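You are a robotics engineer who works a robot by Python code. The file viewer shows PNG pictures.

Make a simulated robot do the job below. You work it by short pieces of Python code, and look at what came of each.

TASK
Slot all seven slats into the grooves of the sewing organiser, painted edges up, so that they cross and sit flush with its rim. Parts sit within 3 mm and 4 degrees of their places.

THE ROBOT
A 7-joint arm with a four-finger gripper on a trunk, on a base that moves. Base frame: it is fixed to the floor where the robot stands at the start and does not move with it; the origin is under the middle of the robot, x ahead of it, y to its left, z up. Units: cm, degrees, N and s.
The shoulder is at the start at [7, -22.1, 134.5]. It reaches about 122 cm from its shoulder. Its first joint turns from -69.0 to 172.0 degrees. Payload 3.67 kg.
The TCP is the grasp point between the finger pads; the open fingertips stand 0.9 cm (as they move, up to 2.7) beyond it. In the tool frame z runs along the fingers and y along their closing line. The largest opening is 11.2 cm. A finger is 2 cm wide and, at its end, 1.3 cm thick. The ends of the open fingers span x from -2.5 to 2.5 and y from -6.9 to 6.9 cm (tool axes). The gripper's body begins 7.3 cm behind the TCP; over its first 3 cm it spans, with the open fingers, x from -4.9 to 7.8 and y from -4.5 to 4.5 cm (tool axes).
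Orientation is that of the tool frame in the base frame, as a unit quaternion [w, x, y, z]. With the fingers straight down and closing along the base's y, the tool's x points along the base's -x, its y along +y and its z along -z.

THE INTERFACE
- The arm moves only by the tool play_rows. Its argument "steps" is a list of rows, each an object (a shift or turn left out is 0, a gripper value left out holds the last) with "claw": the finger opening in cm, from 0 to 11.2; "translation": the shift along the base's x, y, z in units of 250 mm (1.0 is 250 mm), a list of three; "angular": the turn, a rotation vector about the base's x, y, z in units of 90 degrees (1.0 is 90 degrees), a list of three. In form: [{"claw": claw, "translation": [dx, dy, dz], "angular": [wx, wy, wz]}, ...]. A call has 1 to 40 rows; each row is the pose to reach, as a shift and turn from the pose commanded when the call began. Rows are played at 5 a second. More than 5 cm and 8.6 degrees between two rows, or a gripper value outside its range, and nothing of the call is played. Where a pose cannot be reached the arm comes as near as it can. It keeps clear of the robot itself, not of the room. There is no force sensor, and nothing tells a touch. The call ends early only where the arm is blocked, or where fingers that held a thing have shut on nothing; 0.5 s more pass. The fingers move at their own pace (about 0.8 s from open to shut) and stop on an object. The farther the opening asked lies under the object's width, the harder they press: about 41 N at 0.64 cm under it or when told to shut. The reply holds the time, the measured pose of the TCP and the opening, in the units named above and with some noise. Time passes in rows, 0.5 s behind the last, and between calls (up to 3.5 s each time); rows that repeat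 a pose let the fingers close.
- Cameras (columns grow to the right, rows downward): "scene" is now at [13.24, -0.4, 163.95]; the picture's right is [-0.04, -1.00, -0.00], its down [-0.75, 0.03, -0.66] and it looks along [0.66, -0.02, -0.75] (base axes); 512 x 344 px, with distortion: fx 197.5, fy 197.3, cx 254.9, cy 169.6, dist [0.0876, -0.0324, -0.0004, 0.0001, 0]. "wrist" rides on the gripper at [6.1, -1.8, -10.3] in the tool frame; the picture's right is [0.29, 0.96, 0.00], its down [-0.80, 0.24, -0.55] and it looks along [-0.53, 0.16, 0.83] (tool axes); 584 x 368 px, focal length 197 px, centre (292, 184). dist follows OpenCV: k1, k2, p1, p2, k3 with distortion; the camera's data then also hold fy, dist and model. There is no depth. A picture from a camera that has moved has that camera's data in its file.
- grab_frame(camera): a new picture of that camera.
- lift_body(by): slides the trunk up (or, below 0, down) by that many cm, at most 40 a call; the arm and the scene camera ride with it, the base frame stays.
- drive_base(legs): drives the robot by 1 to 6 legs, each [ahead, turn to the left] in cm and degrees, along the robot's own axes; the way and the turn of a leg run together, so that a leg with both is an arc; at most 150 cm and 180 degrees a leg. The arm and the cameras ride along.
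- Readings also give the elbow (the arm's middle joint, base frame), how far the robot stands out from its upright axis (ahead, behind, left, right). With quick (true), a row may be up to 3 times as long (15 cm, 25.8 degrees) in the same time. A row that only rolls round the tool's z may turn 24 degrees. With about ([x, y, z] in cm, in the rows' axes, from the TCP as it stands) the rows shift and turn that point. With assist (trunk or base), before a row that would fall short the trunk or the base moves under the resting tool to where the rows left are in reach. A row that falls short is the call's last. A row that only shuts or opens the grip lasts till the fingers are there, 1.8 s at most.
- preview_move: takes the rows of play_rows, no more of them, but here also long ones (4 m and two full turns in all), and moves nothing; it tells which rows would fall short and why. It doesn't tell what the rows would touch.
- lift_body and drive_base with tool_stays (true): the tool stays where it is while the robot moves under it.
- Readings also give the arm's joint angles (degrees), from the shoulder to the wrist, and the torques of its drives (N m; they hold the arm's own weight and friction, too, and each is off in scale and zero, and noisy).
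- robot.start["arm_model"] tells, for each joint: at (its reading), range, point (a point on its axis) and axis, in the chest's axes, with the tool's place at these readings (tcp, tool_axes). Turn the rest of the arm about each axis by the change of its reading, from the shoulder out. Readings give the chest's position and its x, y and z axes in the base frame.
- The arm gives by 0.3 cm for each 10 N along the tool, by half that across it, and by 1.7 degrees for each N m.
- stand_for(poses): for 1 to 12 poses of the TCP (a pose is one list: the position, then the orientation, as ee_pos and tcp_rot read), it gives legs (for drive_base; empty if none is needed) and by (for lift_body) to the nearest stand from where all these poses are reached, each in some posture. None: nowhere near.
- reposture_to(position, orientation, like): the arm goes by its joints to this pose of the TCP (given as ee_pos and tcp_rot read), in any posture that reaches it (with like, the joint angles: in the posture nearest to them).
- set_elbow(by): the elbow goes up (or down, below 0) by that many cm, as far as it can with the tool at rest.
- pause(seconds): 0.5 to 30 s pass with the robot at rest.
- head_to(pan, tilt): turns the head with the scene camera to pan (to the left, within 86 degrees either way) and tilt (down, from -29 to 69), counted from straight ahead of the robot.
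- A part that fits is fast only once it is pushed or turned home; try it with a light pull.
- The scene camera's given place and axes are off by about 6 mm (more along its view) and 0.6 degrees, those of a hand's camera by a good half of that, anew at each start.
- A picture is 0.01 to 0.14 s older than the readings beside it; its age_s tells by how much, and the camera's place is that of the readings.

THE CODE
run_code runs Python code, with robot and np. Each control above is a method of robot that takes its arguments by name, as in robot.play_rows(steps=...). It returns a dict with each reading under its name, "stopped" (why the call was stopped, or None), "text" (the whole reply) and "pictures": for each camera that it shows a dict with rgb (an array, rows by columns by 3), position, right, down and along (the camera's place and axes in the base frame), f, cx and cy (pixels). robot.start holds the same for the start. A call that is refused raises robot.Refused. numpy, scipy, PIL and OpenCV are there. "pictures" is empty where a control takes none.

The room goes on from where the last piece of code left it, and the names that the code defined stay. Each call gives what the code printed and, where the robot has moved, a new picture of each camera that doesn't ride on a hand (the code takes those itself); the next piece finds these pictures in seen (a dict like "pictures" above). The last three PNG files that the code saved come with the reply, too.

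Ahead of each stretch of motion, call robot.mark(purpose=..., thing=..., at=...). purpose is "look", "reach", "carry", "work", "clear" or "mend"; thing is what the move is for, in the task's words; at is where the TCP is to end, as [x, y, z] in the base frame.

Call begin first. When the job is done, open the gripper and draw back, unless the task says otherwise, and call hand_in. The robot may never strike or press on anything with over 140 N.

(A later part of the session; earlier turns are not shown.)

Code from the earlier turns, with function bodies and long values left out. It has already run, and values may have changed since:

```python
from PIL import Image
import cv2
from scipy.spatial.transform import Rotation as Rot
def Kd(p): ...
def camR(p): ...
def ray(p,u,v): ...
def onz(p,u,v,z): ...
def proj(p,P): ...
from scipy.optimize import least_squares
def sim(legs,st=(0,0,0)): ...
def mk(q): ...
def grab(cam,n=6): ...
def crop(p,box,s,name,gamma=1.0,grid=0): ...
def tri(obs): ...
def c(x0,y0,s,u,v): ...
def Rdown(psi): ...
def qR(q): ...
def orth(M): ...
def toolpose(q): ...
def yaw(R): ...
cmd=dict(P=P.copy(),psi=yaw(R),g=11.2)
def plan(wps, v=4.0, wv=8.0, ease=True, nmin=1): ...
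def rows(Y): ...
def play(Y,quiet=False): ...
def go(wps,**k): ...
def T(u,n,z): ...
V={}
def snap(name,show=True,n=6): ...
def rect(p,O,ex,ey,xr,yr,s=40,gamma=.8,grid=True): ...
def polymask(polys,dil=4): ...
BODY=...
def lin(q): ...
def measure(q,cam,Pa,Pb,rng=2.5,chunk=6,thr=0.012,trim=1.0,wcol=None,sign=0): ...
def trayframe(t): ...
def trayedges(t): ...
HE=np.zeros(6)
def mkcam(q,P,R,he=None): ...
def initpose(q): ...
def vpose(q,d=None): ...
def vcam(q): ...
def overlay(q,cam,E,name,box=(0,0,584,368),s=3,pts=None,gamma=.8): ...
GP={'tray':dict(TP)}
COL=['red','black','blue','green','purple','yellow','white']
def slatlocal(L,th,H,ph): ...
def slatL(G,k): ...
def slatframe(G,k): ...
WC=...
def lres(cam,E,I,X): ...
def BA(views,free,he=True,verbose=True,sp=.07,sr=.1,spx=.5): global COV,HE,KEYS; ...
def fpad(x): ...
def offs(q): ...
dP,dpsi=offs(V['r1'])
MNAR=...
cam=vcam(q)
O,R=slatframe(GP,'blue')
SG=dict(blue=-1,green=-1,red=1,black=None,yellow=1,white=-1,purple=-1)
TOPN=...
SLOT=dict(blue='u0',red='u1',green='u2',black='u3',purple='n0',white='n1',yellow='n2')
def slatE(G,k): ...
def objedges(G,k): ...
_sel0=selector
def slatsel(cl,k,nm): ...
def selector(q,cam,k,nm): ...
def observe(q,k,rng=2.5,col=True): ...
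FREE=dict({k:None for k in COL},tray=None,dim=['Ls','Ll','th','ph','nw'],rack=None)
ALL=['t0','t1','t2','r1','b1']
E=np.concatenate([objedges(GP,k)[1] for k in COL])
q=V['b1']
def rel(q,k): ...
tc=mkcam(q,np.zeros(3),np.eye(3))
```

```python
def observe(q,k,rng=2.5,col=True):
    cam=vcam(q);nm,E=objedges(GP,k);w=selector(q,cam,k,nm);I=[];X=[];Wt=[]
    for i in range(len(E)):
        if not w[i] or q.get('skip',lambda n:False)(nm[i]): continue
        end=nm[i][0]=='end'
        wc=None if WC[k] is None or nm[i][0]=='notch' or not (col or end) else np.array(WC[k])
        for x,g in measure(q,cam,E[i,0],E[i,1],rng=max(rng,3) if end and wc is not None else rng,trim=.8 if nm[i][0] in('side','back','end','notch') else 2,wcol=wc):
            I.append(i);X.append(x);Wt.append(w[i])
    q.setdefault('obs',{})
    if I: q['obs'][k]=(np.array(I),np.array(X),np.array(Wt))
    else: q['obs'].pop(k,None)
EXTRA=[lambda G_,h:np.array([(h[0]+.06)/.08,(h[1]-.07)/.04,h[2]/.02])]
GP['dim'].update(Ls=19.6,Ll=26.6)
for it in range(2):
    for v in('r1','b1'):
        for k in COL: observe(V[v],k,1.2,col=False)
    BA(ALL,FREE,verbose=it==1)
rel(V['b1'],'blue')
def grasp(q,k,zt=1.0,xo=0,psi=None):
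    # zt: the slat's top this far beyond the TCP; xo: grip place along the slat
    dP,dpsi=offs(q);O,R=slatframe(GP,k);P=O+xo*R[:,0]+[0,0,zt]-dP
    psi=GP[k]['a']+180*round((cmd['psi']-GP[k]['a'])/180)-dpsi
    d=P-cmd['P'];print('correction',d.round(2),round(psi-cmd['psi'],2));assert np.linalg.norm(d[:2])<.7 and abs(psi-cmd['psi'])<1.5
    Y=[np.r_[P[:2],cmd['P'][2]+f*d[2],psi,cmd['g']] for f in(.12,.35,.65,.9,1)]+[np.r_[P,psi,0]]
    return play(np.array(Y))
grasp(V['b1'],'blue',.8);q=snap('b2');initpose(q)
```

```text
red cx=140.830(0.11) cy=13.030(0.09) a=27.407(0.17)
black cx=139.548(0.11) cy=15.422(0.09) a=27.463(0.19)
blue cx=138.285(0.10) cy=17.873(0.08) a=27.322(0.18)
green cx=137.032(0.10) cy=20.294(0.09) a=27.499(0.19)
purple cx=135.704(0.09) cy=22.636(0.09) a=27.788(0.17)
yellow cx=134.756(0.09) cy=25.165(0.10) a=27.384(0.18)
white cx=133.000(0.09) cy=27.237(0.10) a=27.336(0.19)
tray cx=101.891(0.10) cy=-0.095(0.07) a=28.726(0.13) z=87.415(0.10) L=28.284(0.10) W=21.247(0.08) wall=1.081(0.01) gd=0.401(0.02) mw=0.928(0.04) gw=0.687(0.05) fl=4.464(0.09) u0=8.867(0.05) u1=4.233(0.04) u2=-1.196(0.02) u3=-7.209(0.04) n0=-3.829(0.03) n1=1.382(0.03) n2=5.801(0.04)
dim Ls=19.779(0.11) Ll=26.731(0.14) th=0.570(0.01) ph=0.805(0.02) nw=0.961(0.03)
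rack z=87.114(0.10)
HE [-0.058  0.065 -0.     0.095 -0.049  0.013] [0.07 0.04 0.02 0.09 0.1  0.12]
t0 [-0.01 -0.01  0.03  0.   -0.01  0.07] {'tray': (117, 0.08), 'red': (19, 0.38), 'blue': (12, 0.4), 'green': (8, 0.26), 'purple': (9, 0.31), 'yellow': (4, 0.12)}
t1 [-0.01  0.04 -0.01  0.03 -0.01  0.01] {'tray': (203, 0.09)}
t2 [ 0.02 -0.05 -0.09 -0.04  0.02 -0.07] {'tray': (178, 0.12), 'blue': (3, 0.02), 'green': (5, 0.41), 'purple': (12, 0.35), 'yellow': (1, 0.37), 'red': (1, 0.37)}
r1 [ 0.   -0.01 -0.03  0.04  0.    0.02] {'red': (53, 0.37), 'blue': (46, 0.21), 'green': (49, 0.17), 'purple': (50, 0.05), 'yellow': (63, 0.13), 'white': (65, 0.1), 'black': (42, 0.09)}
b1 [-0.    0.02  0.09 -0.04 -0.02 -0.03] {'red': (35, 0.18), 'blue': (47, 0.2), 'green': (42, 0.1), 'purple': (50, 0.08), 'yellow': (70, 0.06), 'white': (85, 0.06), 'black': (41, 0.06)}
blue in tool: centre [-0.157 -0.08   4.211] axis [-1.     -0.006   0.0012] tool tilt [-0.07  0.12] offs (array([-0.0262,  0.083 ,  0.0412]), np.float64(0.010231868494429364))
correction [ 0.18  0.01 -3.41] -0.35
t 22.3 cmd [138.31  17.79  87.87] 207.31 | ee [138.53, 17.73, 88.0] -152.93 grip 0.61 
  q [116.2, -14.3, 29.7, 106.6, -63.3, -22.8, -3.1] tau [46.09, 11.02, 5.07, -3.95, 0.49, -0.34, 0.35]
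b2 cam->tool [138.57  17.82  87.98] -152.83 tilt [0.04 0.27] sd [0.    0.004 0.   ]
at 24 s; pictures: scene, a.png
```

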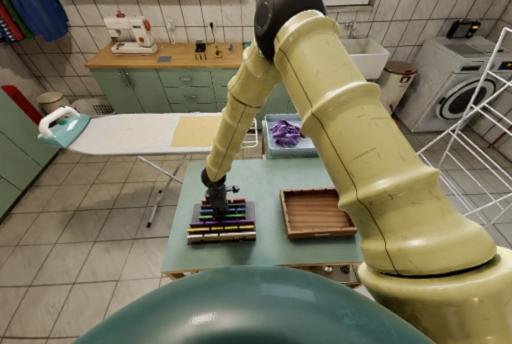

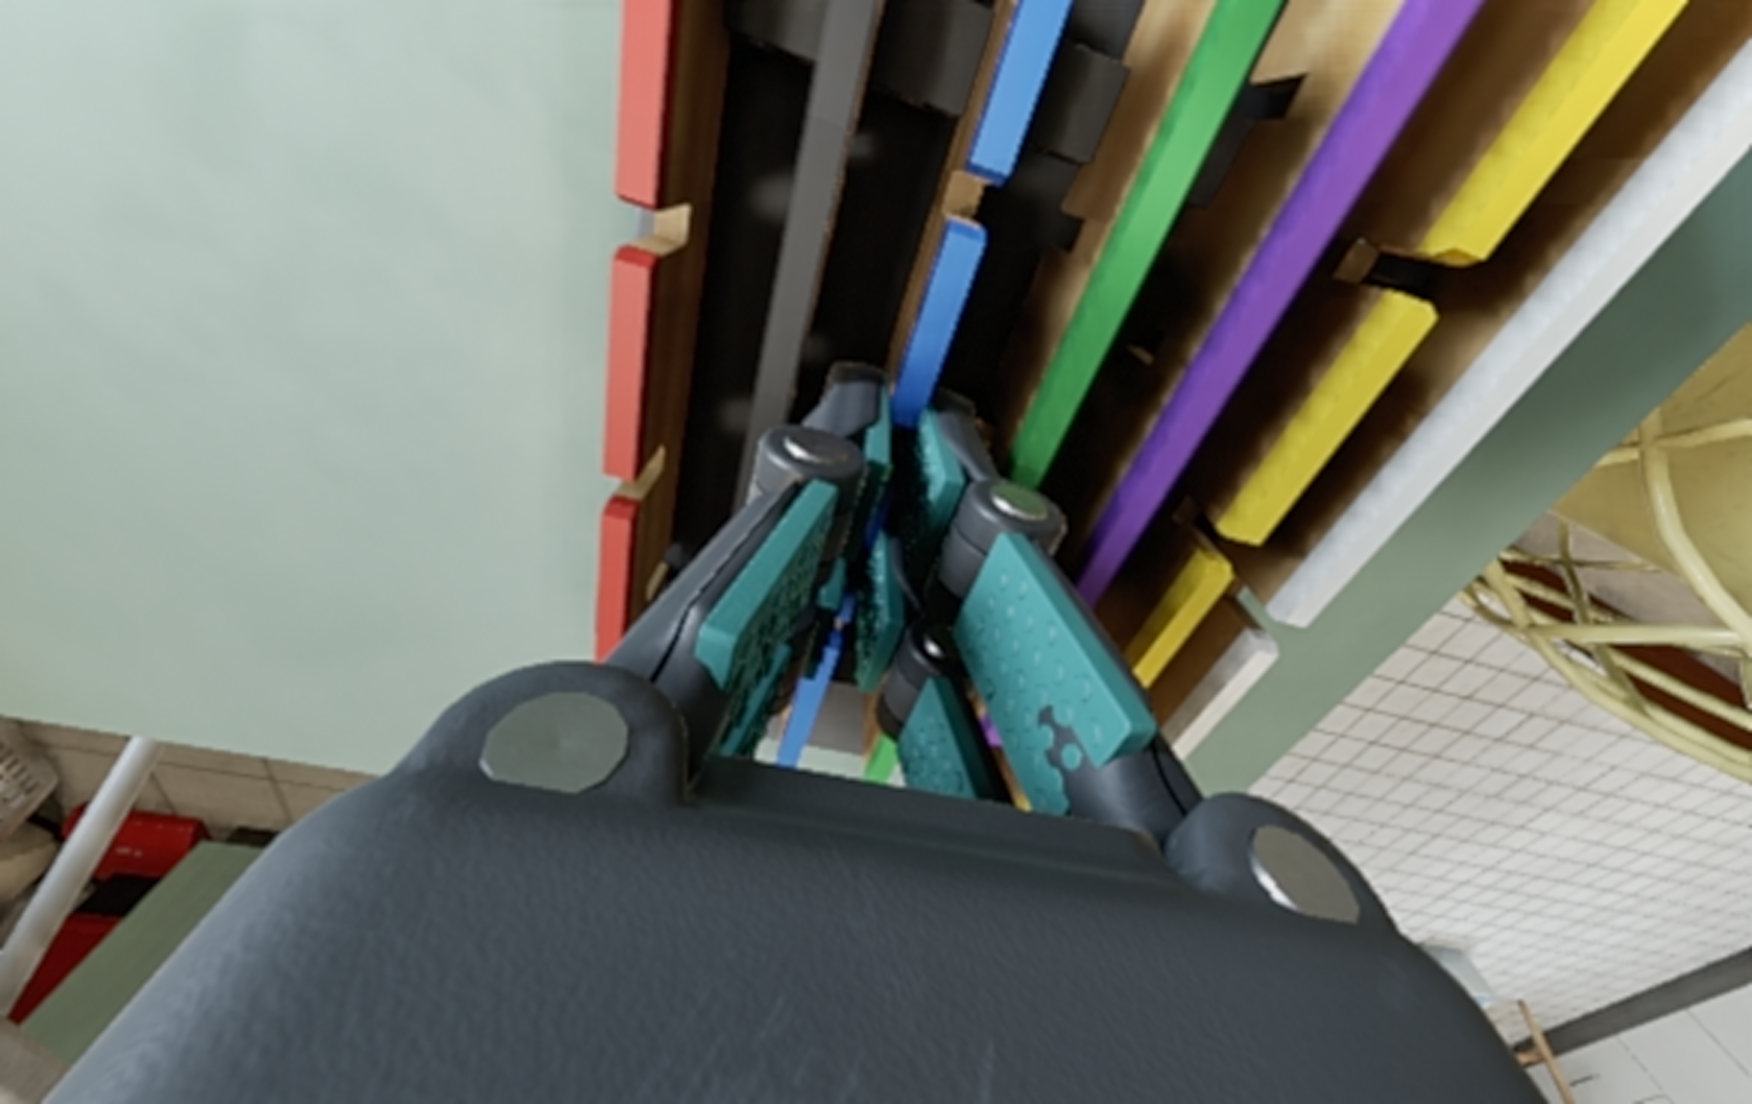

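```python
MSH=polymask([BODY,[(600,665),(750,500),(758,440),(805,420),(830,362),(885,370),(890,480),(860,560),(838,610),(795,670),(760,740),(750,760),(690,760)],[(925,405),(945,390),(975,410),(1005,478),(1065,515),(1075,590),(1150,705),(1205,795),(1165,840),(900,790),(878,710),(858,685),(862,590),(893,520),(895,430),(920,430)]],2)
q=V['b2'];q['mask']=MSH
def fitview(v,objs,rngs=(3,1.5,1.1),verbose=True,**kw):
    for i,rng in enumerate(rngs):
        for k in objs: observe(V[v],k,rng,col=rng>1.6)
        BA([v],{},he=False,verbose=verbose and i==len(rngs)-1,**kw)
INRACK=[k for k in COL if k!='blue']
fitview('b2',INRACK,sp=.15);ALL.append('b2');BA(ALL,FREE);rel(q,'blue')
HELD={}
def heldE(k,h):
    # h: x,y,z of the top centre in the tool frame; yaw,pitch,roll in degrees; s: slat +x along tool s*x
    nm,E=slatE(GP,k);R=Rot.from_rotvec(np.radians([h['roll'],h['pitch'],h['yaw']])).as_matrix()@np.diag([h['s'],-h['s'],-1.])
    return nm,E@R.T+[h['x'],h['y'],h['z']],R
def sethold(q,k):
    P,R=vpose(q);O,Rs=slatframe(GP,k);o=(O-P)@R;ax=Rs[:,0]@R
    HELD[k]=dict(x=o[0],y=0,z=o[2],yaw=0,pitch=0,roll=0,s=float(np.sign(ax[0])));HELD[k]['x0']=o[0];HELD[k]['z0']=o[2]
def fithold(q,k,name=None,sx=.1,sz=.05):
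    cam=mkcam(q,np.zeros(3),np.eye(3));h=HELD[k];ks=['x','y','z','yaw','pitch']
    for rng in(2.,1.1):
        nm,E,R=heldE(k,h);w=slatsel((cam['position']-[h['x'],h['y'],h['z']])@R,k,nm);I=[];X=[];W_=[]
        for i in range(len(E)):
            if not w[i]: continue
            wc=None if WC[k] is None or nm[i][0]=='notch' else np.array(WC[k])
            for x,g in measure(q,cam,E[i,0],E[i,1],rng=rng,trim=1,wcol=wc,chunk=4 if nm[i][0]=='notch' else 6): I.append(i);X.append(x);W_.append(w[i])
        I,X,W_=map(np.array,(I,X,W_))
        def f(x):
            hh=dict(h,**dict(zip(ks,x)));r=lres(cam,heldE(k,hh)[1],I,X)*W_/.5
            return np.r_[np.sign(r)*np.sqrt(np.log1p((r/.7)**2))*.7,(x[0]-h['x0'])/sx,(x[2]-h['z0'])/sz,x[4]/.2]
        s=least_squares(f,[h[k_] for k_ in ks]);h.update(zip(ks,s.x))
    print('held',k,{a:round(float(b),3) for a,b in h.items()},len(I),np.median(abs(lres(cam,heldE(k,h)[1],I,X))).round(2))
    if name: overlay(q,cam,heldE(k,h)[1],name,(230,0,400,260),4,X)
sethold(q,'blue');fithold(q,'blue','b.png')
def target(k,dz):
    # tool pose that puts the held slat's top dz over the rim, over its grooves
    t=GP['tray'];O,R=trayframe(t);g=SLOT[k];h=HELD[k]
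    C=O+(R[:,0] if g[0]=='u' else R[:,1])*t[g]+[0,0,dz]
    a=t['a']+(90 if g[0]=='u' else 0)+(0 if SG[k]*h['s']>0 else 180)
    psi=a+h['yaw'];psi=(psi+30)%360-30
    return C-Rdown(psi)@[h['x'],h['y'],h['z']],psi
print(target('blue',5.3))
```

```text
HE [-0.058  0.065 -0.     0.095 -0.049  0.013] []
b2 [-0.07  0.02 -0.09 -0.07 -0.04  0.09] {'red': (50, 0.23), 'black': (49, 0.3), 'green': (52, 0.24), 'purple': (64, 0.31), 'yellow': (86, 0.12), 'white': (92, 0.27)}
red cx=140.851(0.10) cy=13.022(0.08) a=27.324(0.15)
black cx=139.564(0.10) cy=15.430(0.08) a=27.448(0.16)
blue cx=138.311(0.09) cy=17.865(0.08) a=27.283(0.17)
green cx=137.066(0.09) cy=20.277(0.08) a=27.460(0.17)
purple cx=135.744(0.08) cy=22.613(0.08) a=27.659(0.16)
yellow cx=134.790(0.08) cy=25.156(0.09) a=27.377(0.17)
white cx=133.038(0.08) cy=27.228(0.09) a=27.356(0.18)
tray cx=101.899(0.10) cy=-0.106(0.06) a=28.717(0.12) z=87.434(0.09) L=28.278(0.09) W=21.238(0.08) wall=1.081(0.01) gd=0.401(0.02) mw=0.927(0.04) gw=0.687(0.05) fl=4.466(0.09) u0=8.865(0.05) u1=4.231(0.04) u2=-1.194(0.02) u3=-7.208(0.04) n0=-3.823(0.03) n1=1.380(0.03) n2=5.799(0.04)
dim Ls=19.771(0.10) Ll=26.716(0.13) th=0.577(0.01) ph=0.772(0.01) nw=0.961(0.03)
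rack z=87.155(0.08)
HE [-0.055  0.066  0.     0.099 -0.081  0.023] [0.07 0.04 0.02 0.09 0.1  0.12]
t0 [-0.   -0.    0.03  0.01 -0.02  0.06] {'tray': (117, 0.08), 'red': (19, 0.37), 'blue': (12, 0.39), 'green': (8, 0.26), 'purple': (9, 0.29), 'yellow': (4, 0.12)}
t1 [-0.01  0.04 -0.01  0.03 -0.01  0.01] {'tray': (203, 0.09)}
t2 [ 0.02 -0.05 -0.08 -0.04  0.02 -0.07] {'tray': (178, 0.11), 'blue': (3, 0.02), 'green': (5, 0.34), 'purple': (12, 0.3), 'yellow': (1, 0.34), 'red': (1, 0.37)}
r1 [ 0.02 -0.01 -0.01  0.05  0.   -0.01] {'red': (53, 0.31), 'blue': (46, 0.19), 'green': (49, 0.2), 'purple': (50, 0.1), 'yellow': (63, 0.12), 'white': (65, 0.15), 'black': (42, 0.11)}
b1 [ 0.02  0.01  0.12 -0.01 -0.01 -0.06] {'red': (35, 0.25), 'blue': (47, 0.18), 'green': (42, 0.1), 'purple': (50, 0.1), 'yellow': (70, 0.1), 'white': (85, 0.08), 'black': (41, 0.19)}
b2 [-0.05  0.01 -0.05 -0.04 -0.02  0.07] {'red': (50, 0.13), 'black': (49, 0.13), 'green': (52, 0.09), 'purple': (64, 0.18), 'yellow': (86, 0.06), 'white': (92, 0.07)}
blue in tool: centre [0.141 0.152 0.784] axis [-1.      0.0017  0.0038] tool tilt [-0.22  0.15] offs (array([0.193 , 0.0008, 0.0665]), np.float64(-0.12714106163605265))
held blue {'x': 0.129, 'y': 0.05, 'z': 0.798, 'yaw': -0.053, 'pitch': -0.015, 'roll': 0.0, 's': -1.0, 'x0': 0.141, 'z0': 0.784} 54 0.23
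(array([109.6922,   4.0163,  93.5317]), np.float64(118.66445734982614))
at 24 s; pictures: b.png
```

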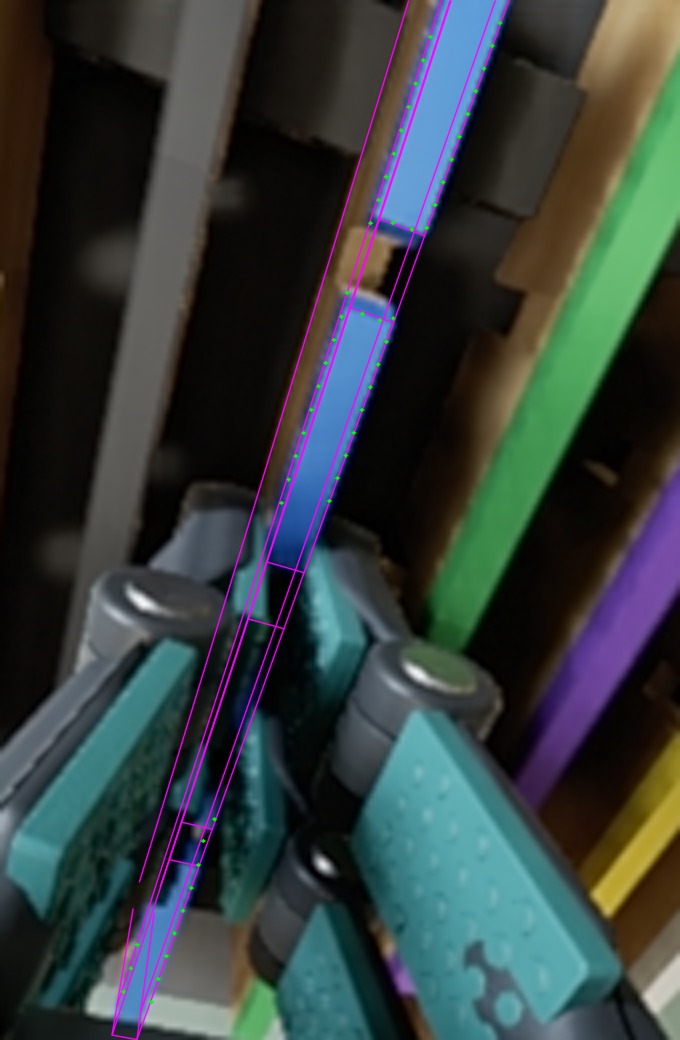

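```python
def carry(k,dP=np.zeros(3),dpsi=0,dz=5.3):
    P,psi=target(k,dz);P=P-dP;psi-=dpsi
    robot.mark(purpose='carry',thing=k+' slat',at=[float(x) for x in target(k,0)[0].round(2)])
    A_=cmd['P'].copy();up=A_+[0,0,5.6];M=(A_+P)/2;M[2]=96.5
    print('psi',cmd['psi'],'->',psi)
    Y=plan([(up,cmd['psi'],0),(M,(psi+cmd['psi'])/2,0),(P,psi,0)],v=3.5,wv=7.5)
    pv=robot.preview_move(steps=rows(Y[:40]))['text'];print(len(Y),pv);assert 'every row' in pv
    return play(Y)
carry('blue',np.array([.07,-.2,0]),0);q=snap('b3');initpose(q)
```

```text
psi 207.31198123798552 -> 118.66445734982614
16 every row is in reach
t 27.6 cmd [109.62   4.22  93.53] 118.66 | ee [109.66, 4.03, 93.72] 118.82 grip 0.61 
  q [127.9, -0.6, 3.3, 124.8, -35.3, -4.0, 35.7] tau [45.73, 2.99, -1.05, -1.93, 0.43, -0.31, 0.36]
b3 cam->tool [109.79   4.11  93.61] 118.68 tilt [-0.18  0.07] sd [0. 0. 0.]
at 28 s; pictures: scene, a.png
```

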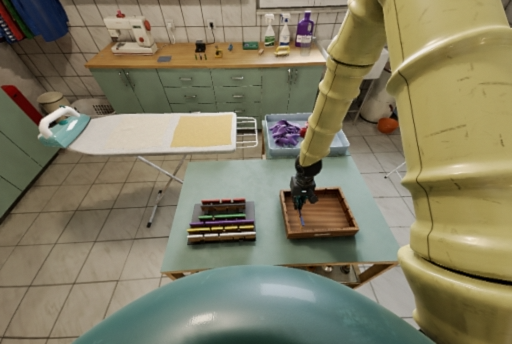

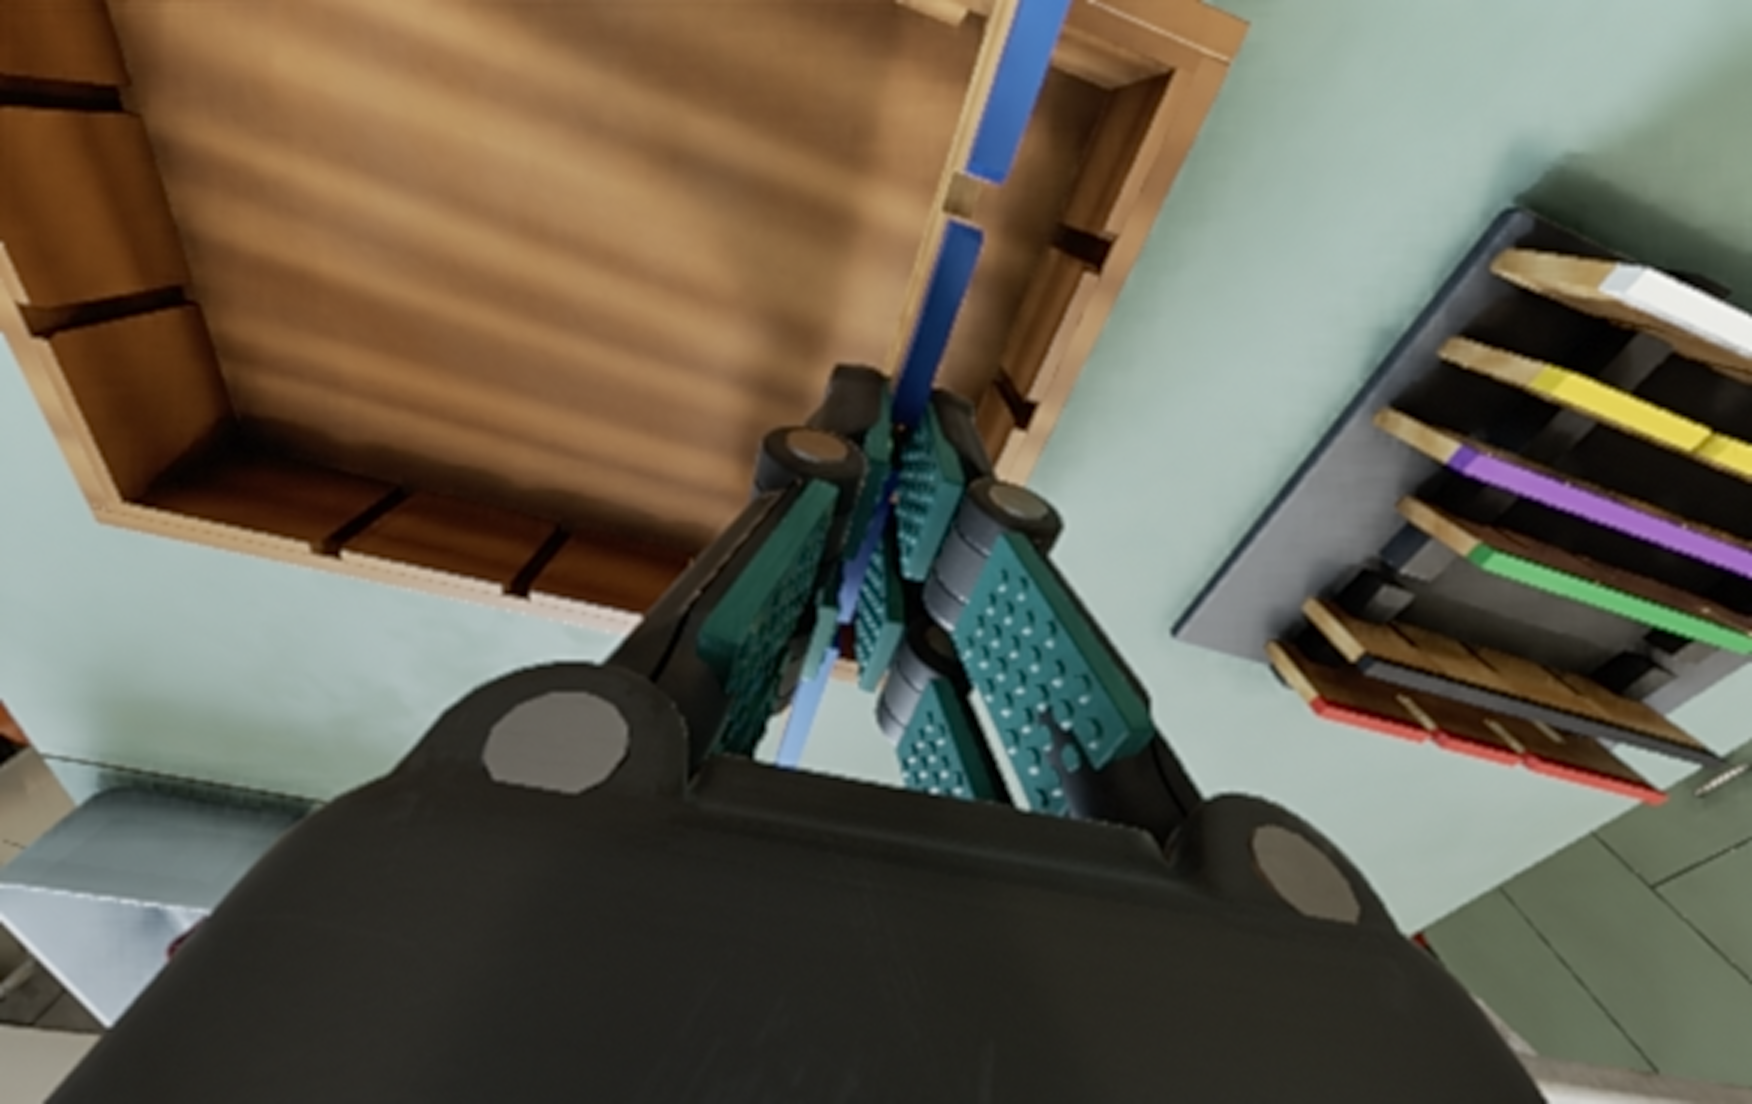

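```python
MSLAT=polymask([[(990,0),(1075,0),(920,440),(850,640),(800,770),(770,765),(800,660),(880,370)]],3)
q=V['b3'];q['mask']=MSH|MSLAT
fitview('b3',['tray']+INRACK,sp=.15);ALL.append('b3');BA(ALL,FREE)
for k in ['tray']+INRACK: observe(q,k,1.1,col=False)
BA(ALL,FREE,verbose=False)
q['mask']=MSH;fithold(q,'blue');q['mask']=MSH|MSLAT
def err(q,k):
    P,R=vpose(q);t=GP['tray'];O,Rt=trayframe(t);h=HELD[k];Rh=heldE(k,h)[2];L=slatL(GP,k);g=SLOT[k]
    C=np.array([t[g],0,0]) if g[0]=='u' else np.array([0,t[g],0]);out=[]
    for x,z in((-L/2,-4.45),(L/2,-4.45),(-L/2,0),(L/2,0)):
        X=(P+R@(Rh@[x,0,z]+[h['x'],h['y'],h['z']])-O)@Rt-C;X[1 if g[0]=='u' else 0]-=SG[k]*x;out.append(X)
    print(k,'ends (u,n,z over rim): bottom',out[0].round(2),out[1].round(2),'top',out[2].round(2),out[3].round(2),'offs',offs(q)[0].round(2),round(offs(q)[1],2))
    return np.array(out)
err(q,'blue')
E=np.concatenate([objedges(GP,k)[1] for k in ['tray']+INRACK]);overlay(q,vcam(q),E,'a.png',(0,0,584,290),3,np.concatenate([o[1] for o in q['obs'].values()]))
def face(q,k,s=60,gamma=.5):
    O,R=slatframe(GP,k);cam=vcam(q);sg=np.sign((cam['position']-O)@R[:,1]);a=rect(cam,O+sg*.29*R[:,1],-R[:,0],(0,0,-1),(-11,11),(-1,5.5),s,gamma)
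    t=GP['tray']
    for g in [t['n%d'%i] for i in range(3)]:
        cv2.line(a,(int((g+11)*s),s),(int((g+11)*s),3*s),(0,255,0),1);cv2.line(a,(int((-g+11)*s),s),(int((-g+11)*s),3*s),(255,0,255),1)
    return a
Image.fromarray(np.vstack([face(q,'black'),face(q,'red')])).save('b.png')
```

```text
HE [-0.055  0.066  0.     0.099 -0.081  0.023] []
b3 [ 0.03  0.23 -0.04  0.02 -0.2   0.07] {'tray': (168, 0.14), 'red': (21, 0.55), 'black': (38, 0.09), 'green': (15, 0.36), 'purple': (31, 0.23), 'yellow': (23, 0.22), 'white': (13, 0.52)}
red cx=140.742(0.08) cy=12.964(0.07) a=27.285(0.13)
black cx=139.465(0.08) cy=15.365(0.07) a=27.408(0.14)
blue cx=138.229(0.07) cy=17.795(0.06) a=27.209(0.16)
green cx=136.986(0.07) cy=20.199(0.06) a=27.367(0.15)
purple cx=135.673(0.07) cy=22.538(0.06) a=27.565(0.14)
yellow cx=134.723(0.07) cy=25.085(0.06) a=27.285(0.14)
white cx=132.972(0.07) cy=27.158(0.07) a=27.275(0.15)
tray cx=101.790(0.06) cy=-0.092(0.05) a=28.672(0.10) z=87.528(0.06) L=28.190(0.06) W=21.168(0.05) wall=1.075(0.01) gd=0.403(0.02) mw=0.940(0.03) gw=0.686(0.02) fl=4.436(0.08) u0=8.835(0.05) u1=4.219(0.04) u2=-1.195(0.02) u3=-7.202(0.03) n0=-3.821(0.02) n1=1.386(0.02) n2=5.798(0.03)
dim Ls=19.740(0.08) Ll=26.687(0.09) th=0.584(0.01) ph=0.761(0.01) nw=0.963(0.03)
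rack z=87.181(0.06)
HE [ 0.04   0.05   0.     0.024 -0.079  0.082] [0.06 0.04 0.02 0.07 0.08 0.1 ]
t0 [ 0.01 -0.03  0.02 -0.03  0.01  0.04] {'tray': (117, 0.08), 'red': (19, 0.36), 'blue': (12, 0.39), 'green': (8, 0.26), 'purple': (9, 0.26), 'yellow': (4, 0.14)}
t1 [-0.01  0.01 -0.   -0.   -0.    0.02] {'tray': (203, 0.1)}
t2 [ 0.01 -0.07 -0.06 -0.06  0.03 -0.08] {'tray': (178, 0.12), 'blue': (3, 0.18), 'green': (5, 0.1), 'purple': (12, 0.56), 'yellow': (1, 0.58), 'red': (1, 0.28)}
r1 [ 0.04 -0.03 -0.02  0.04  0.01 -0.02] {'red': (53, 0.35), 'blue': (46, 0.19), 'green': (49, 0.21), 'purple': (50, 0.1), 'yellow': (63, 0.11), 'white': (65, 0.14), 'black': (42, 0.1)}
b1 [ 0.02 -0.    0.12 -0.    0.   -0.06] {'red': (35, 0.22), 'blue': (47, 0.19), 'green': (42, 0.09), 'purple': (50, 0.11), 'yellow': (70, 0.1), 'white': (85, 0.08), 'black': (41, 0.2)}
b2 [-0.05  0.   -0.05 -0.03 -0.    0.06] {'red': (50, 0.14), 'black': (49, 0.17), 'green': (52, 0.09), 'purple': (64, 0.18), 'yellow': (86, 0.05), 'white': (92, 0.06)}
b3 [-0.03  0.12  0.    0.   -0.12  0.04] {'tray': (168, 0.11), 'red': (21, 0.42), 'black': (38, 0.14), 'green': (15, 0.31), 'purple': (31, 0.16), 'yellow': (23, 0.11), 'white': (13, 0.57)}
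held blue {'x': 0.1, 'y': 0.028, 'z': 0.769, 'yaw': -0.142, 'pitch': 0.027, 'roll': 0.0, 's': -1.0, 'x0': 0.141, 'z0': 0.784} 53 0.26
blue ends (u,n,z over rim): bottom [0.15 0.05 0.93] [0.23 0.05 0.89] top [0.15 0.05 5.38] [0.23 0.05 5.34] offs [ 0.08 -0.03  0.13] 0.12
at 28 s; pictures: a.png, b.png
```

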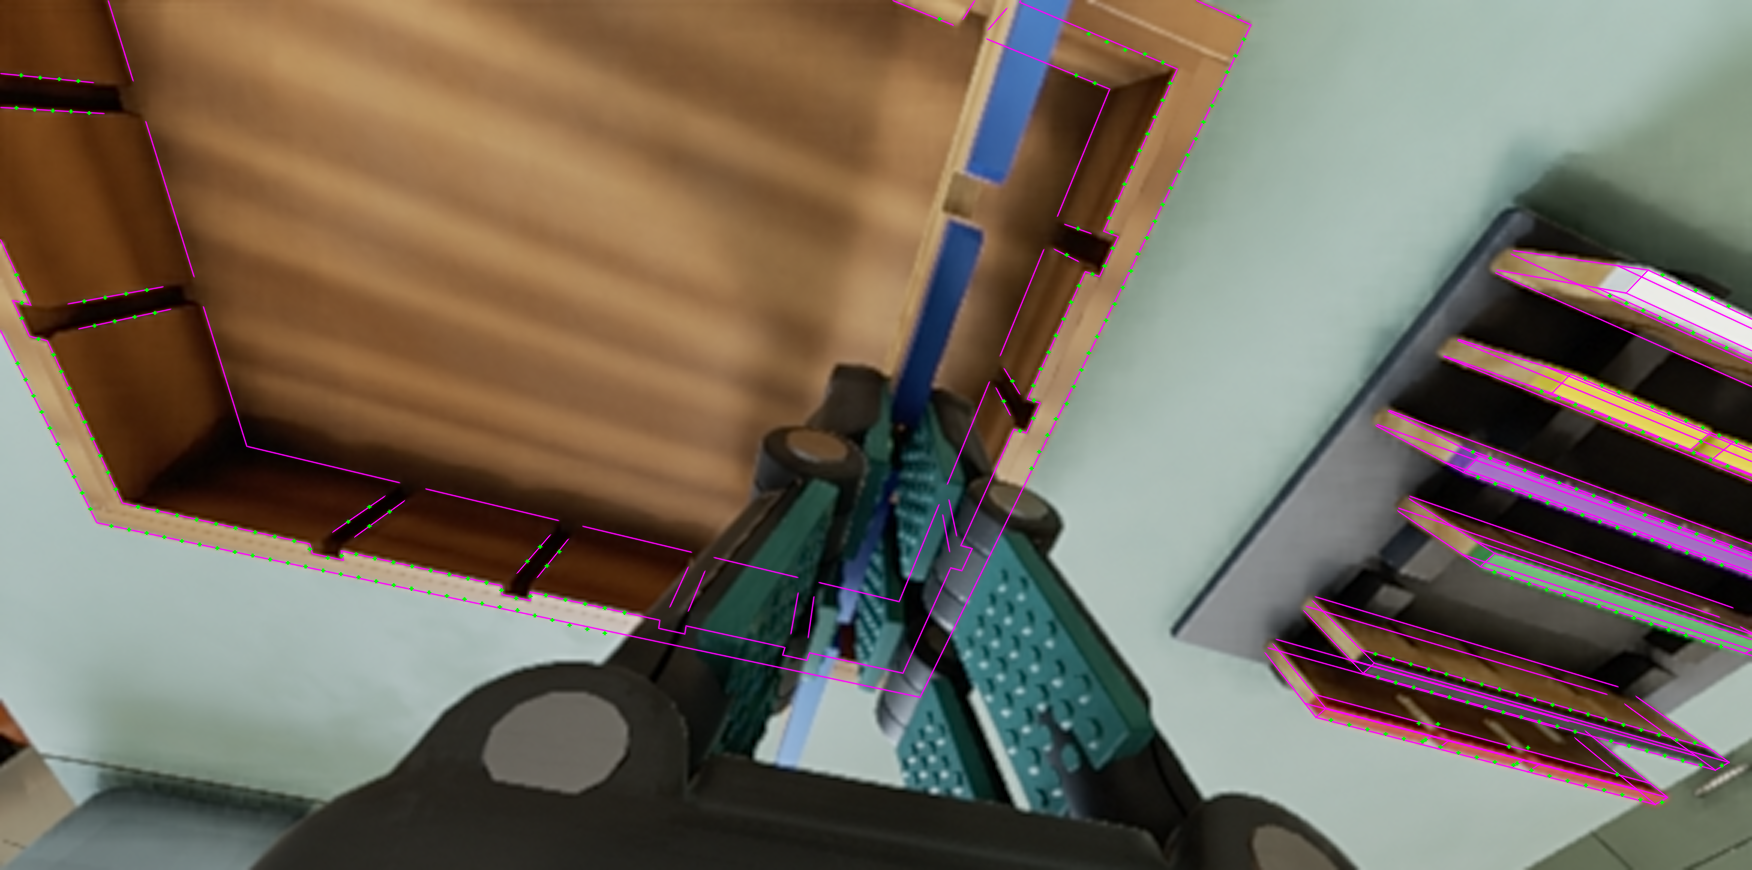

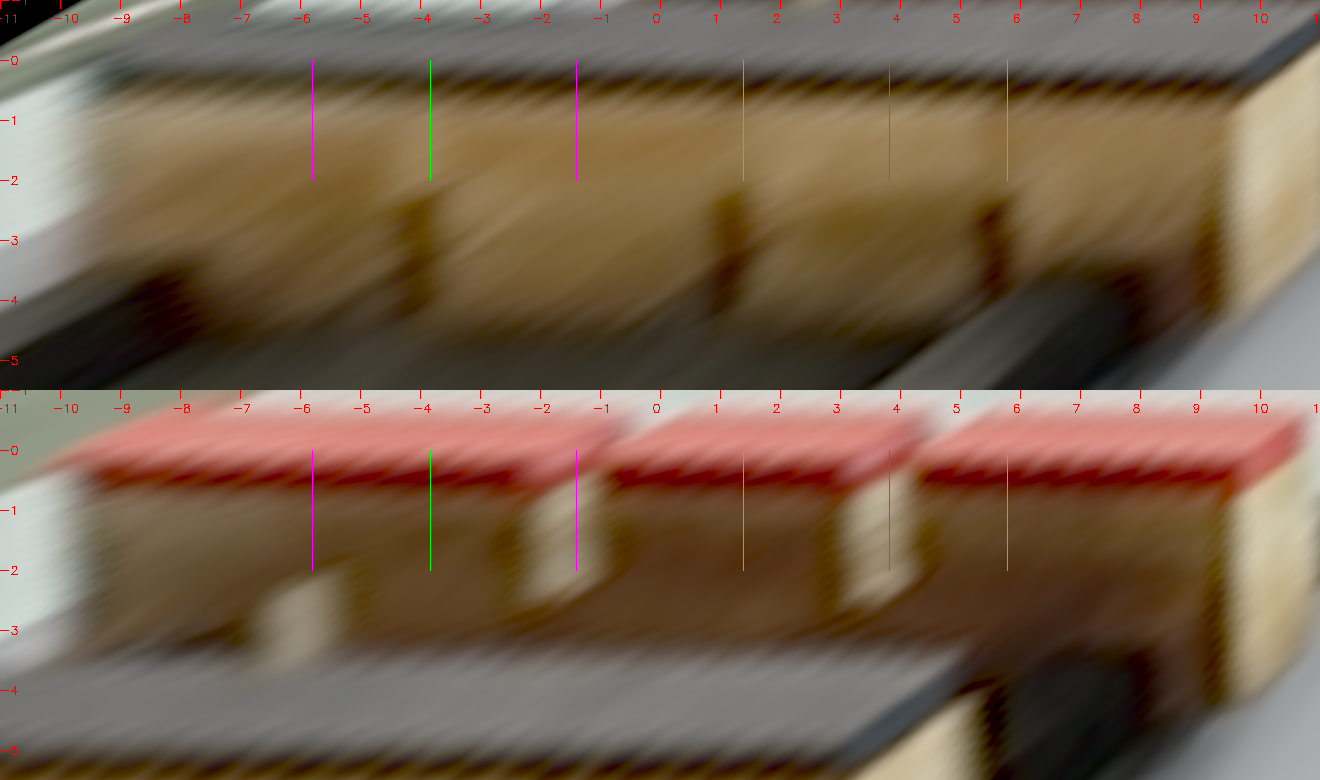

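```python
SG['black']=-1
def corr(q,k):
    e=err(q,k);t=GP['tray'];O,Rt=trayframe(t);g=SLOT[k];L=slatL(GP,k);m=e[:2].mean(0)
    dv=(e[1]-e[0])*SG[k]/L
    dyaw=np.degrees(-dv[0] if g[0]=='u' else dv[1])
    return -(Rt@[m[0],m[1],0]),-dyaw,e[2:,2].mean()
def lower(q,k,top,fr=(.3,.75,1),gain=1.):
    d,dy,z=corr(q,k);print('corr',d.round(2),round(dy,2),'down',round(z-top,2));assert np.linalg.norm(d)<.7 and abs(dy)<1.5
    return play(np.array([np.r_[cmd['P']+gain*d+[0,0,f*(top-z)],cmd['psi']+gain*dy,0] for f in fr]))
PLACED=[]
def placedmask(q):
    cam=vcam(q);m=np.zeros((368,584),np.uint8);t=GP['tray'];O,R=trayframe(t)
    for k in PLACED:
        g=SLOT[k];L=slatL(GP,k);xs=np.linspace(-L/2,L/2,13)
        for a,b in zip(xs[:-1],xs[1:]):
            Pn=np.array([(t[g]+y,x,z) if g[0]=='u' else (x,t[g]+y,z) for x in(a,b) for y in(-.3,.3) for z in(0,-4.4)])@R.T+O
            if ((Pn-cam['position'])@cam['along']).min()<1: continue
            cv2.fillConvexPoly(m,cv2.convexHull(proj(cam,Pn).round().astype(np.int32)),1)
    return cv2.dilate(m,np.ones((5,5),np.uint8))>0
def look(name,k,show=True,full=False):
    q=snap(name,False);initpose(q);q['mask']=MSH|MSLAT|placedmask(q)
    fitview(name,['tray'],sp=.15)
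    if full: ALL.append(name);BA(ALL,FREE,verbose=False);print('tray',{a:round(float(b),2) for a,b in GP['tray'].items()},'HE',HE.round(2),q['d'].round(2))
    m=q['mask'];q['mask']=MSH;fithold(q,k);q['mask']=m;err(q,k)
    if show:
        P,R=vpose(q);overlay(q,vcam(q),np.concatenate([objedges(GP,'tray')[1],heldE(k,HELD[k])[1]@R.T+P]),'a.png',(0,0,584,290),3,q['obs']['tray'][1])
    return q
lower(V['b3'],'blue',4.65);q=look('b4','blue')
```

```text
blue ends (u,n,z over rim): bottom [0.15 0.05 0.93] [0.23 0.05 0.89] top [0.15 0.05 5.38] [0.23 0.05 5.34] offs [ 0.08 -0.03  0.13] 0.12
corr [-0.14 -0.14 -0.  ] -0.24 down 0.71
t 28.5 cmd [109.48   4.08  92.82] 118.42 | ee [109.49, 4.05, 92.88] 118.25 grip 0.61 
  q [126.9, -0.8, 2.9, 124.4, -35.0, -3.3, 35.8] tau [45.89, 3.66, -0.66, -1.24, 0.27, -0.25, 0.23]
b4 cam->tool [109.41   4.    92.73] 118.26 tilt [-0.25  0.06] sd [0. 0. 0.]
HE [ 0.045  0.052 -0.     0.027 -0.08   0.082] []
b4 [ 0.1   0.   -0.01 -0.01 -0.05  0.03] {'tray': (163, 0.09)}
held blue {'x': 0.1, 'y': 0.031, 'z': 0.769, 'yaw': -0.148, 'pitch': 0.028, 'roll': 0.0, 's': -1.0, 'x0': 0.141, 'z0': 0.784} 52 0.24
blue ends (u,n,z over rim): bottom [ 0.02 -0.    0.07] [-0.07 -0.    0.01] top [ 0.03 -0.02  4.52] [-0.06 -0.02  4.46] offs [ 0.07 -0.05 -0.03] -0.14
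at 29 s; pictures: scene, a.png
```

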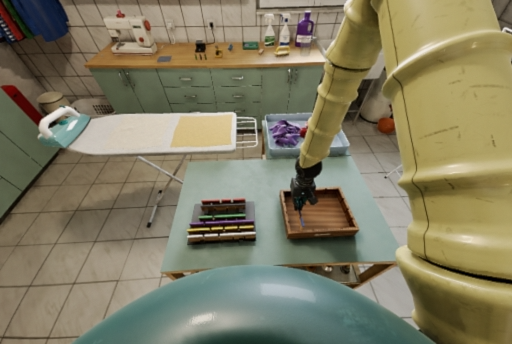

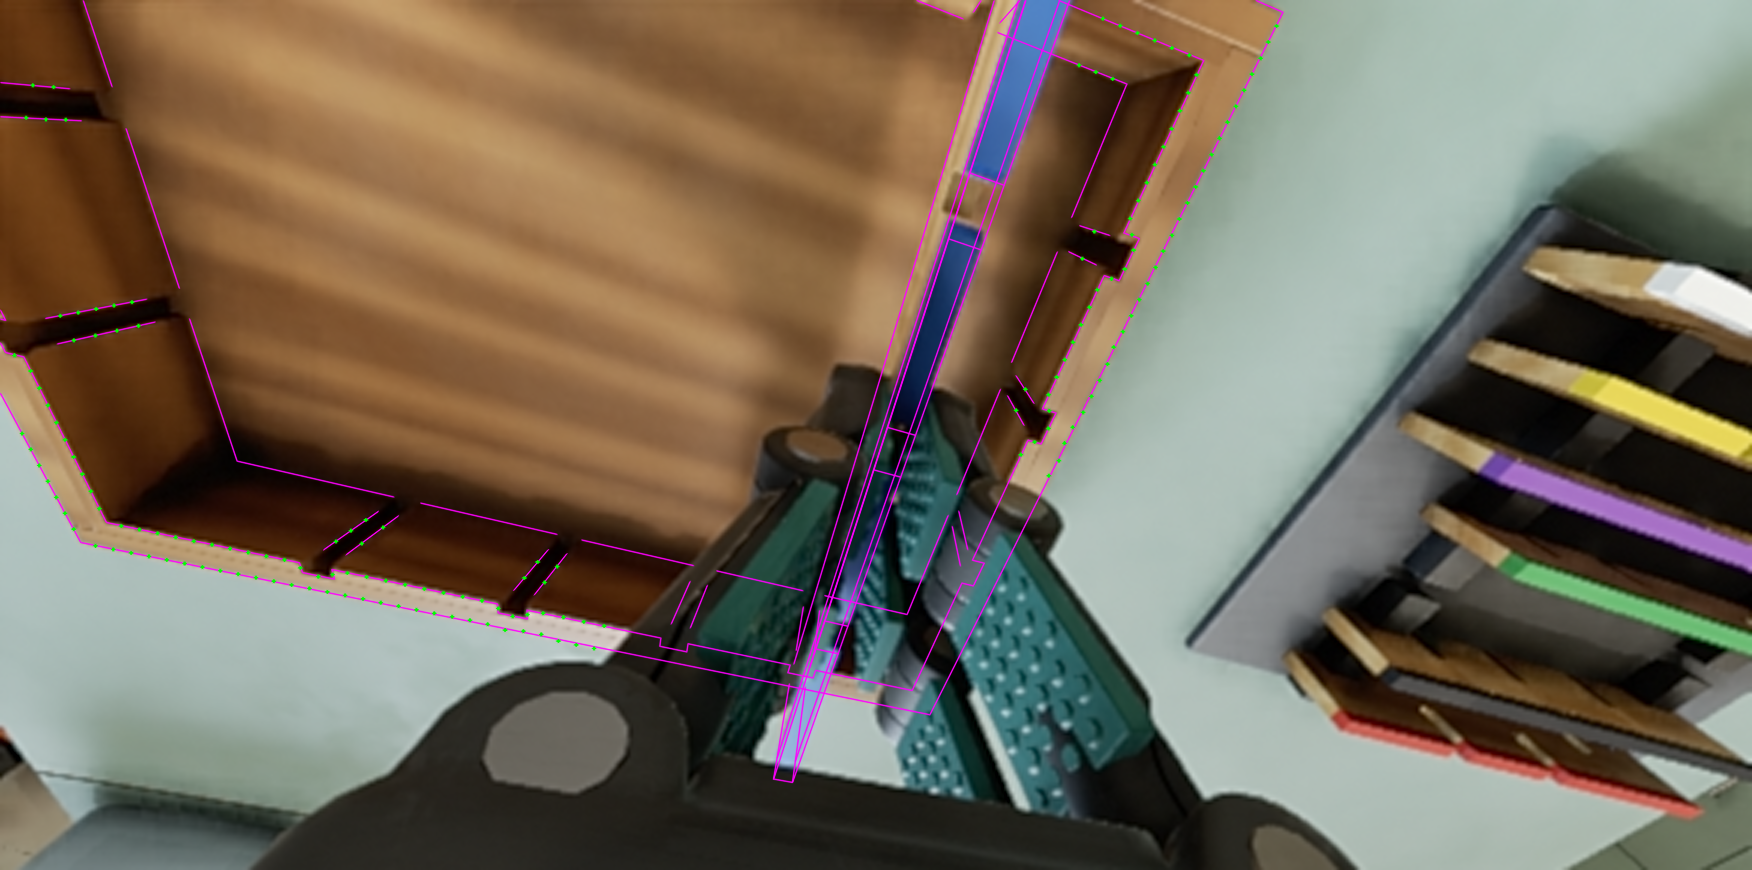

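```python
lower(V['b4'],'blue',3.2,gain=.4);q=look('b5','blue')
```

```text
blue ends (u,n,z over rim): bottom [ 0.02 -0.    0.07] [-0.07 -0.    0.01] top [ 0.03 -0.02  4.52] [-0.06 -0.02  4.46] offs [ 0.07 -0.05 -0.03] -0.14
corr [ 0.02  0.01 -0.  ] 0.25 down 1.29
t 29.5 cmd [109.49   4.08  91.54] 118.52 | ee [109.61, 3.98, 91.49] 118.66 grip 0.61 
  q [125.4, -1.7, 2.4, 123.8, -34.9, -2.1, 35.7] tau [42.46, 2.69, -0.28, 1.65, 0.41, -0.92, 0.41]
b5 cam->tool [109.61   4.08  91.44] 118.5 tilt [-0.21 -0.01] sd [0. 0. 0.]
HE [ 0.045  0.052 -0.     0.027 -0.08   0.082] []
b5 [ 0.04 -0.04  0.09 -0.   -0.02 -0.04] {'tray': (151, 0.12)}
held blue {'x': 0.101, 'y': 0.035, 'z': 0.768, 'yaw': -0.169, 'pitch': 0.031, 'roll': 0.0, 's': -1.0, 'x0': 0.141, 'z0': 0.784} 52 0.31
blue ends (u,n,z over rim): bottom [ 0.03 -0.08 -1.18] [ 0.04 -0.08 -1.23] top [ 0.05 -0.09  3.27] [ 0.06 -0.09  3.22] offs [ 0.16 -0.09  0.02] 0.01
at 29 s; pictures: scene, a.png
```

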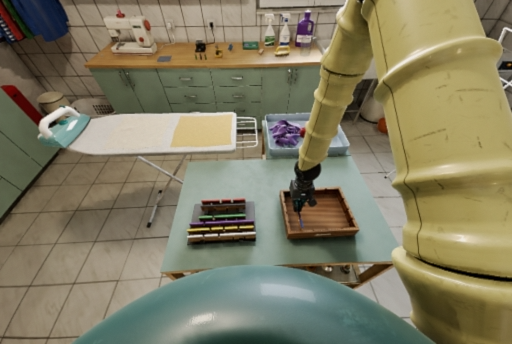

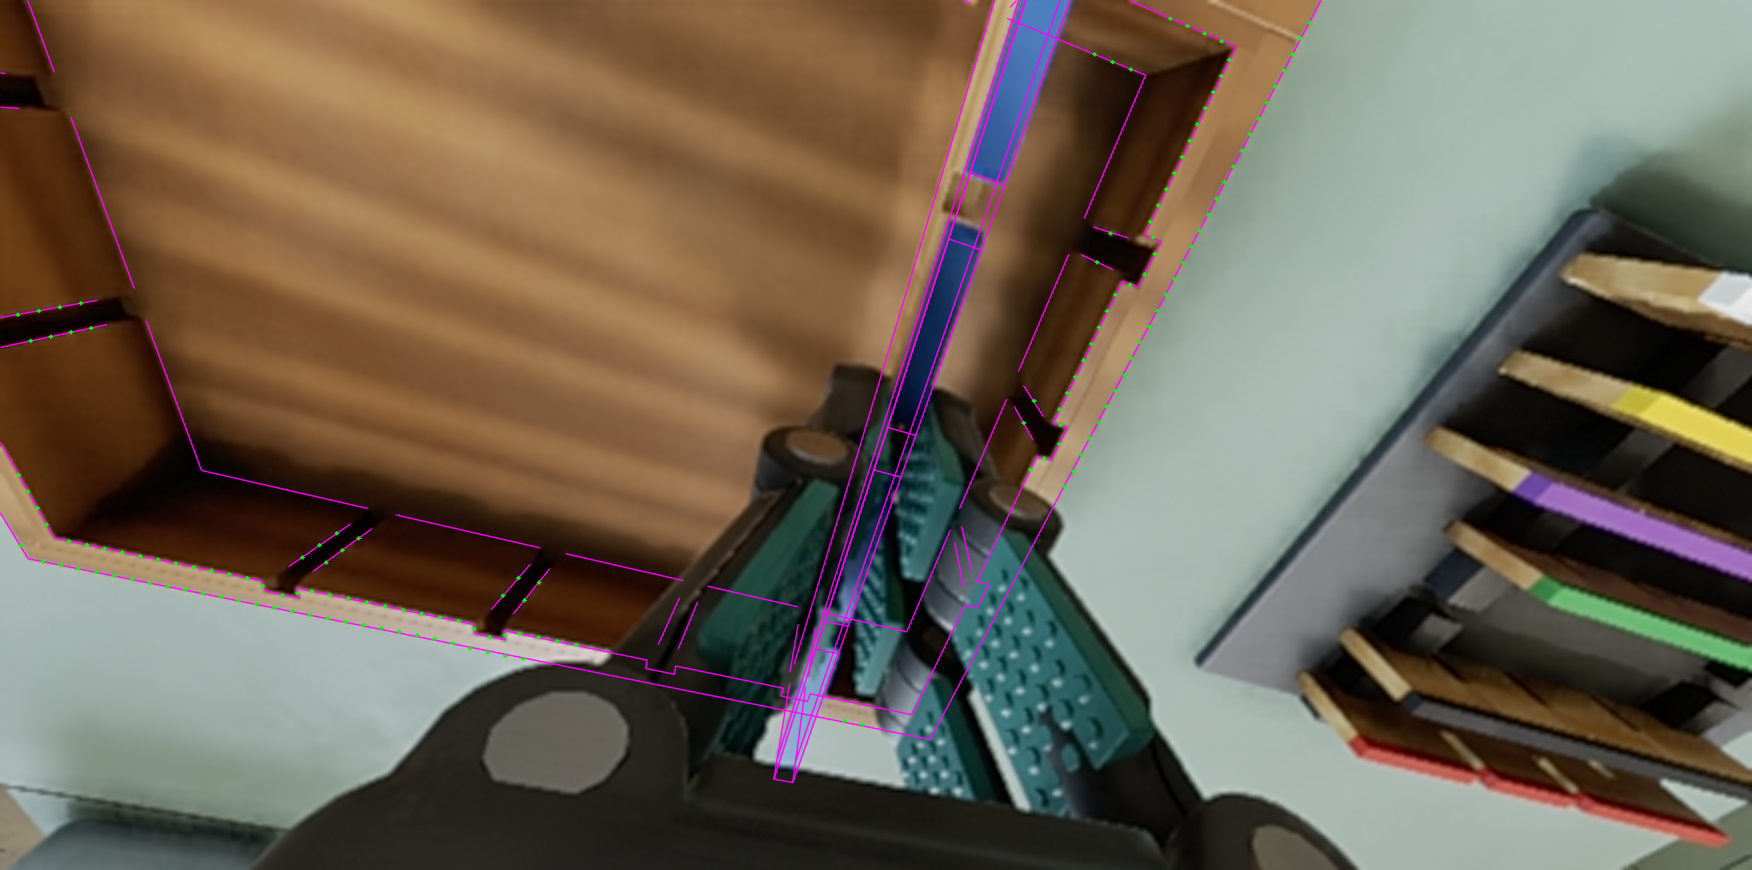

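```python
lower(V['b5'],'blue',-.2,fr=(.15,.4,.65,.85,1),gain=.7);q=look('b6','blue')
```

```text
blue ends (u,n,z over rim): bottom [ 0.03 -0.08 -1.18] [ 0.04 -0.08 -1.23] top [ 0.05 -0.09  3.27] [ 0.06 -0.09  3.22] offs [ 0.16 -0.09  0.02] 0.01
corr [-0.07  0.05 -0.  ] -0.03 down 3.45
t 30.7 cmd [109.44   4.12  88.09] 118.51 | ee [109.56, 3.93, 88.3] 118.51 grip 0.61 
  q [121.5, -3.1, 1.3, 122.0, -34.3, 0.7, 35.7] tau [37.37, 2.75, -0.87, 3.26, 0.47, -1.4, 0.31]
b6 cam->tool [109.49   4.11  88.34] 118.47 tilt [-0.03 -0.1 ] sd [0. 0. 0.]
HE [ 0.045  0.052 -0.     0.027 -0.08   0.082] []
b6 [ 0.06 -0.04 -0.05 -0.01  0.06 -0.1 ] {'tray': (142, 0.1)}
held blue {'x': 0.094, 'y': 0.044, 'z': 0.775, 'yaw': -0.171, 'pitch': 0.016, 'roll': 0.0, 's': -1.0, 'x0': 0.141, 'z0': 0.784} 49 0.19
blue ends (u,n,z over rim): bottom [ 0.03 -0.09 -4.5 ] [-0.02 -0.09 -4.49] top [ 0.03 -0.08 -0.05] [-0.01 -0.08 -0.04] offs [ 0.15 -0.14  0.18] -0.12
at 31 s; pictures: scene, a.png
```

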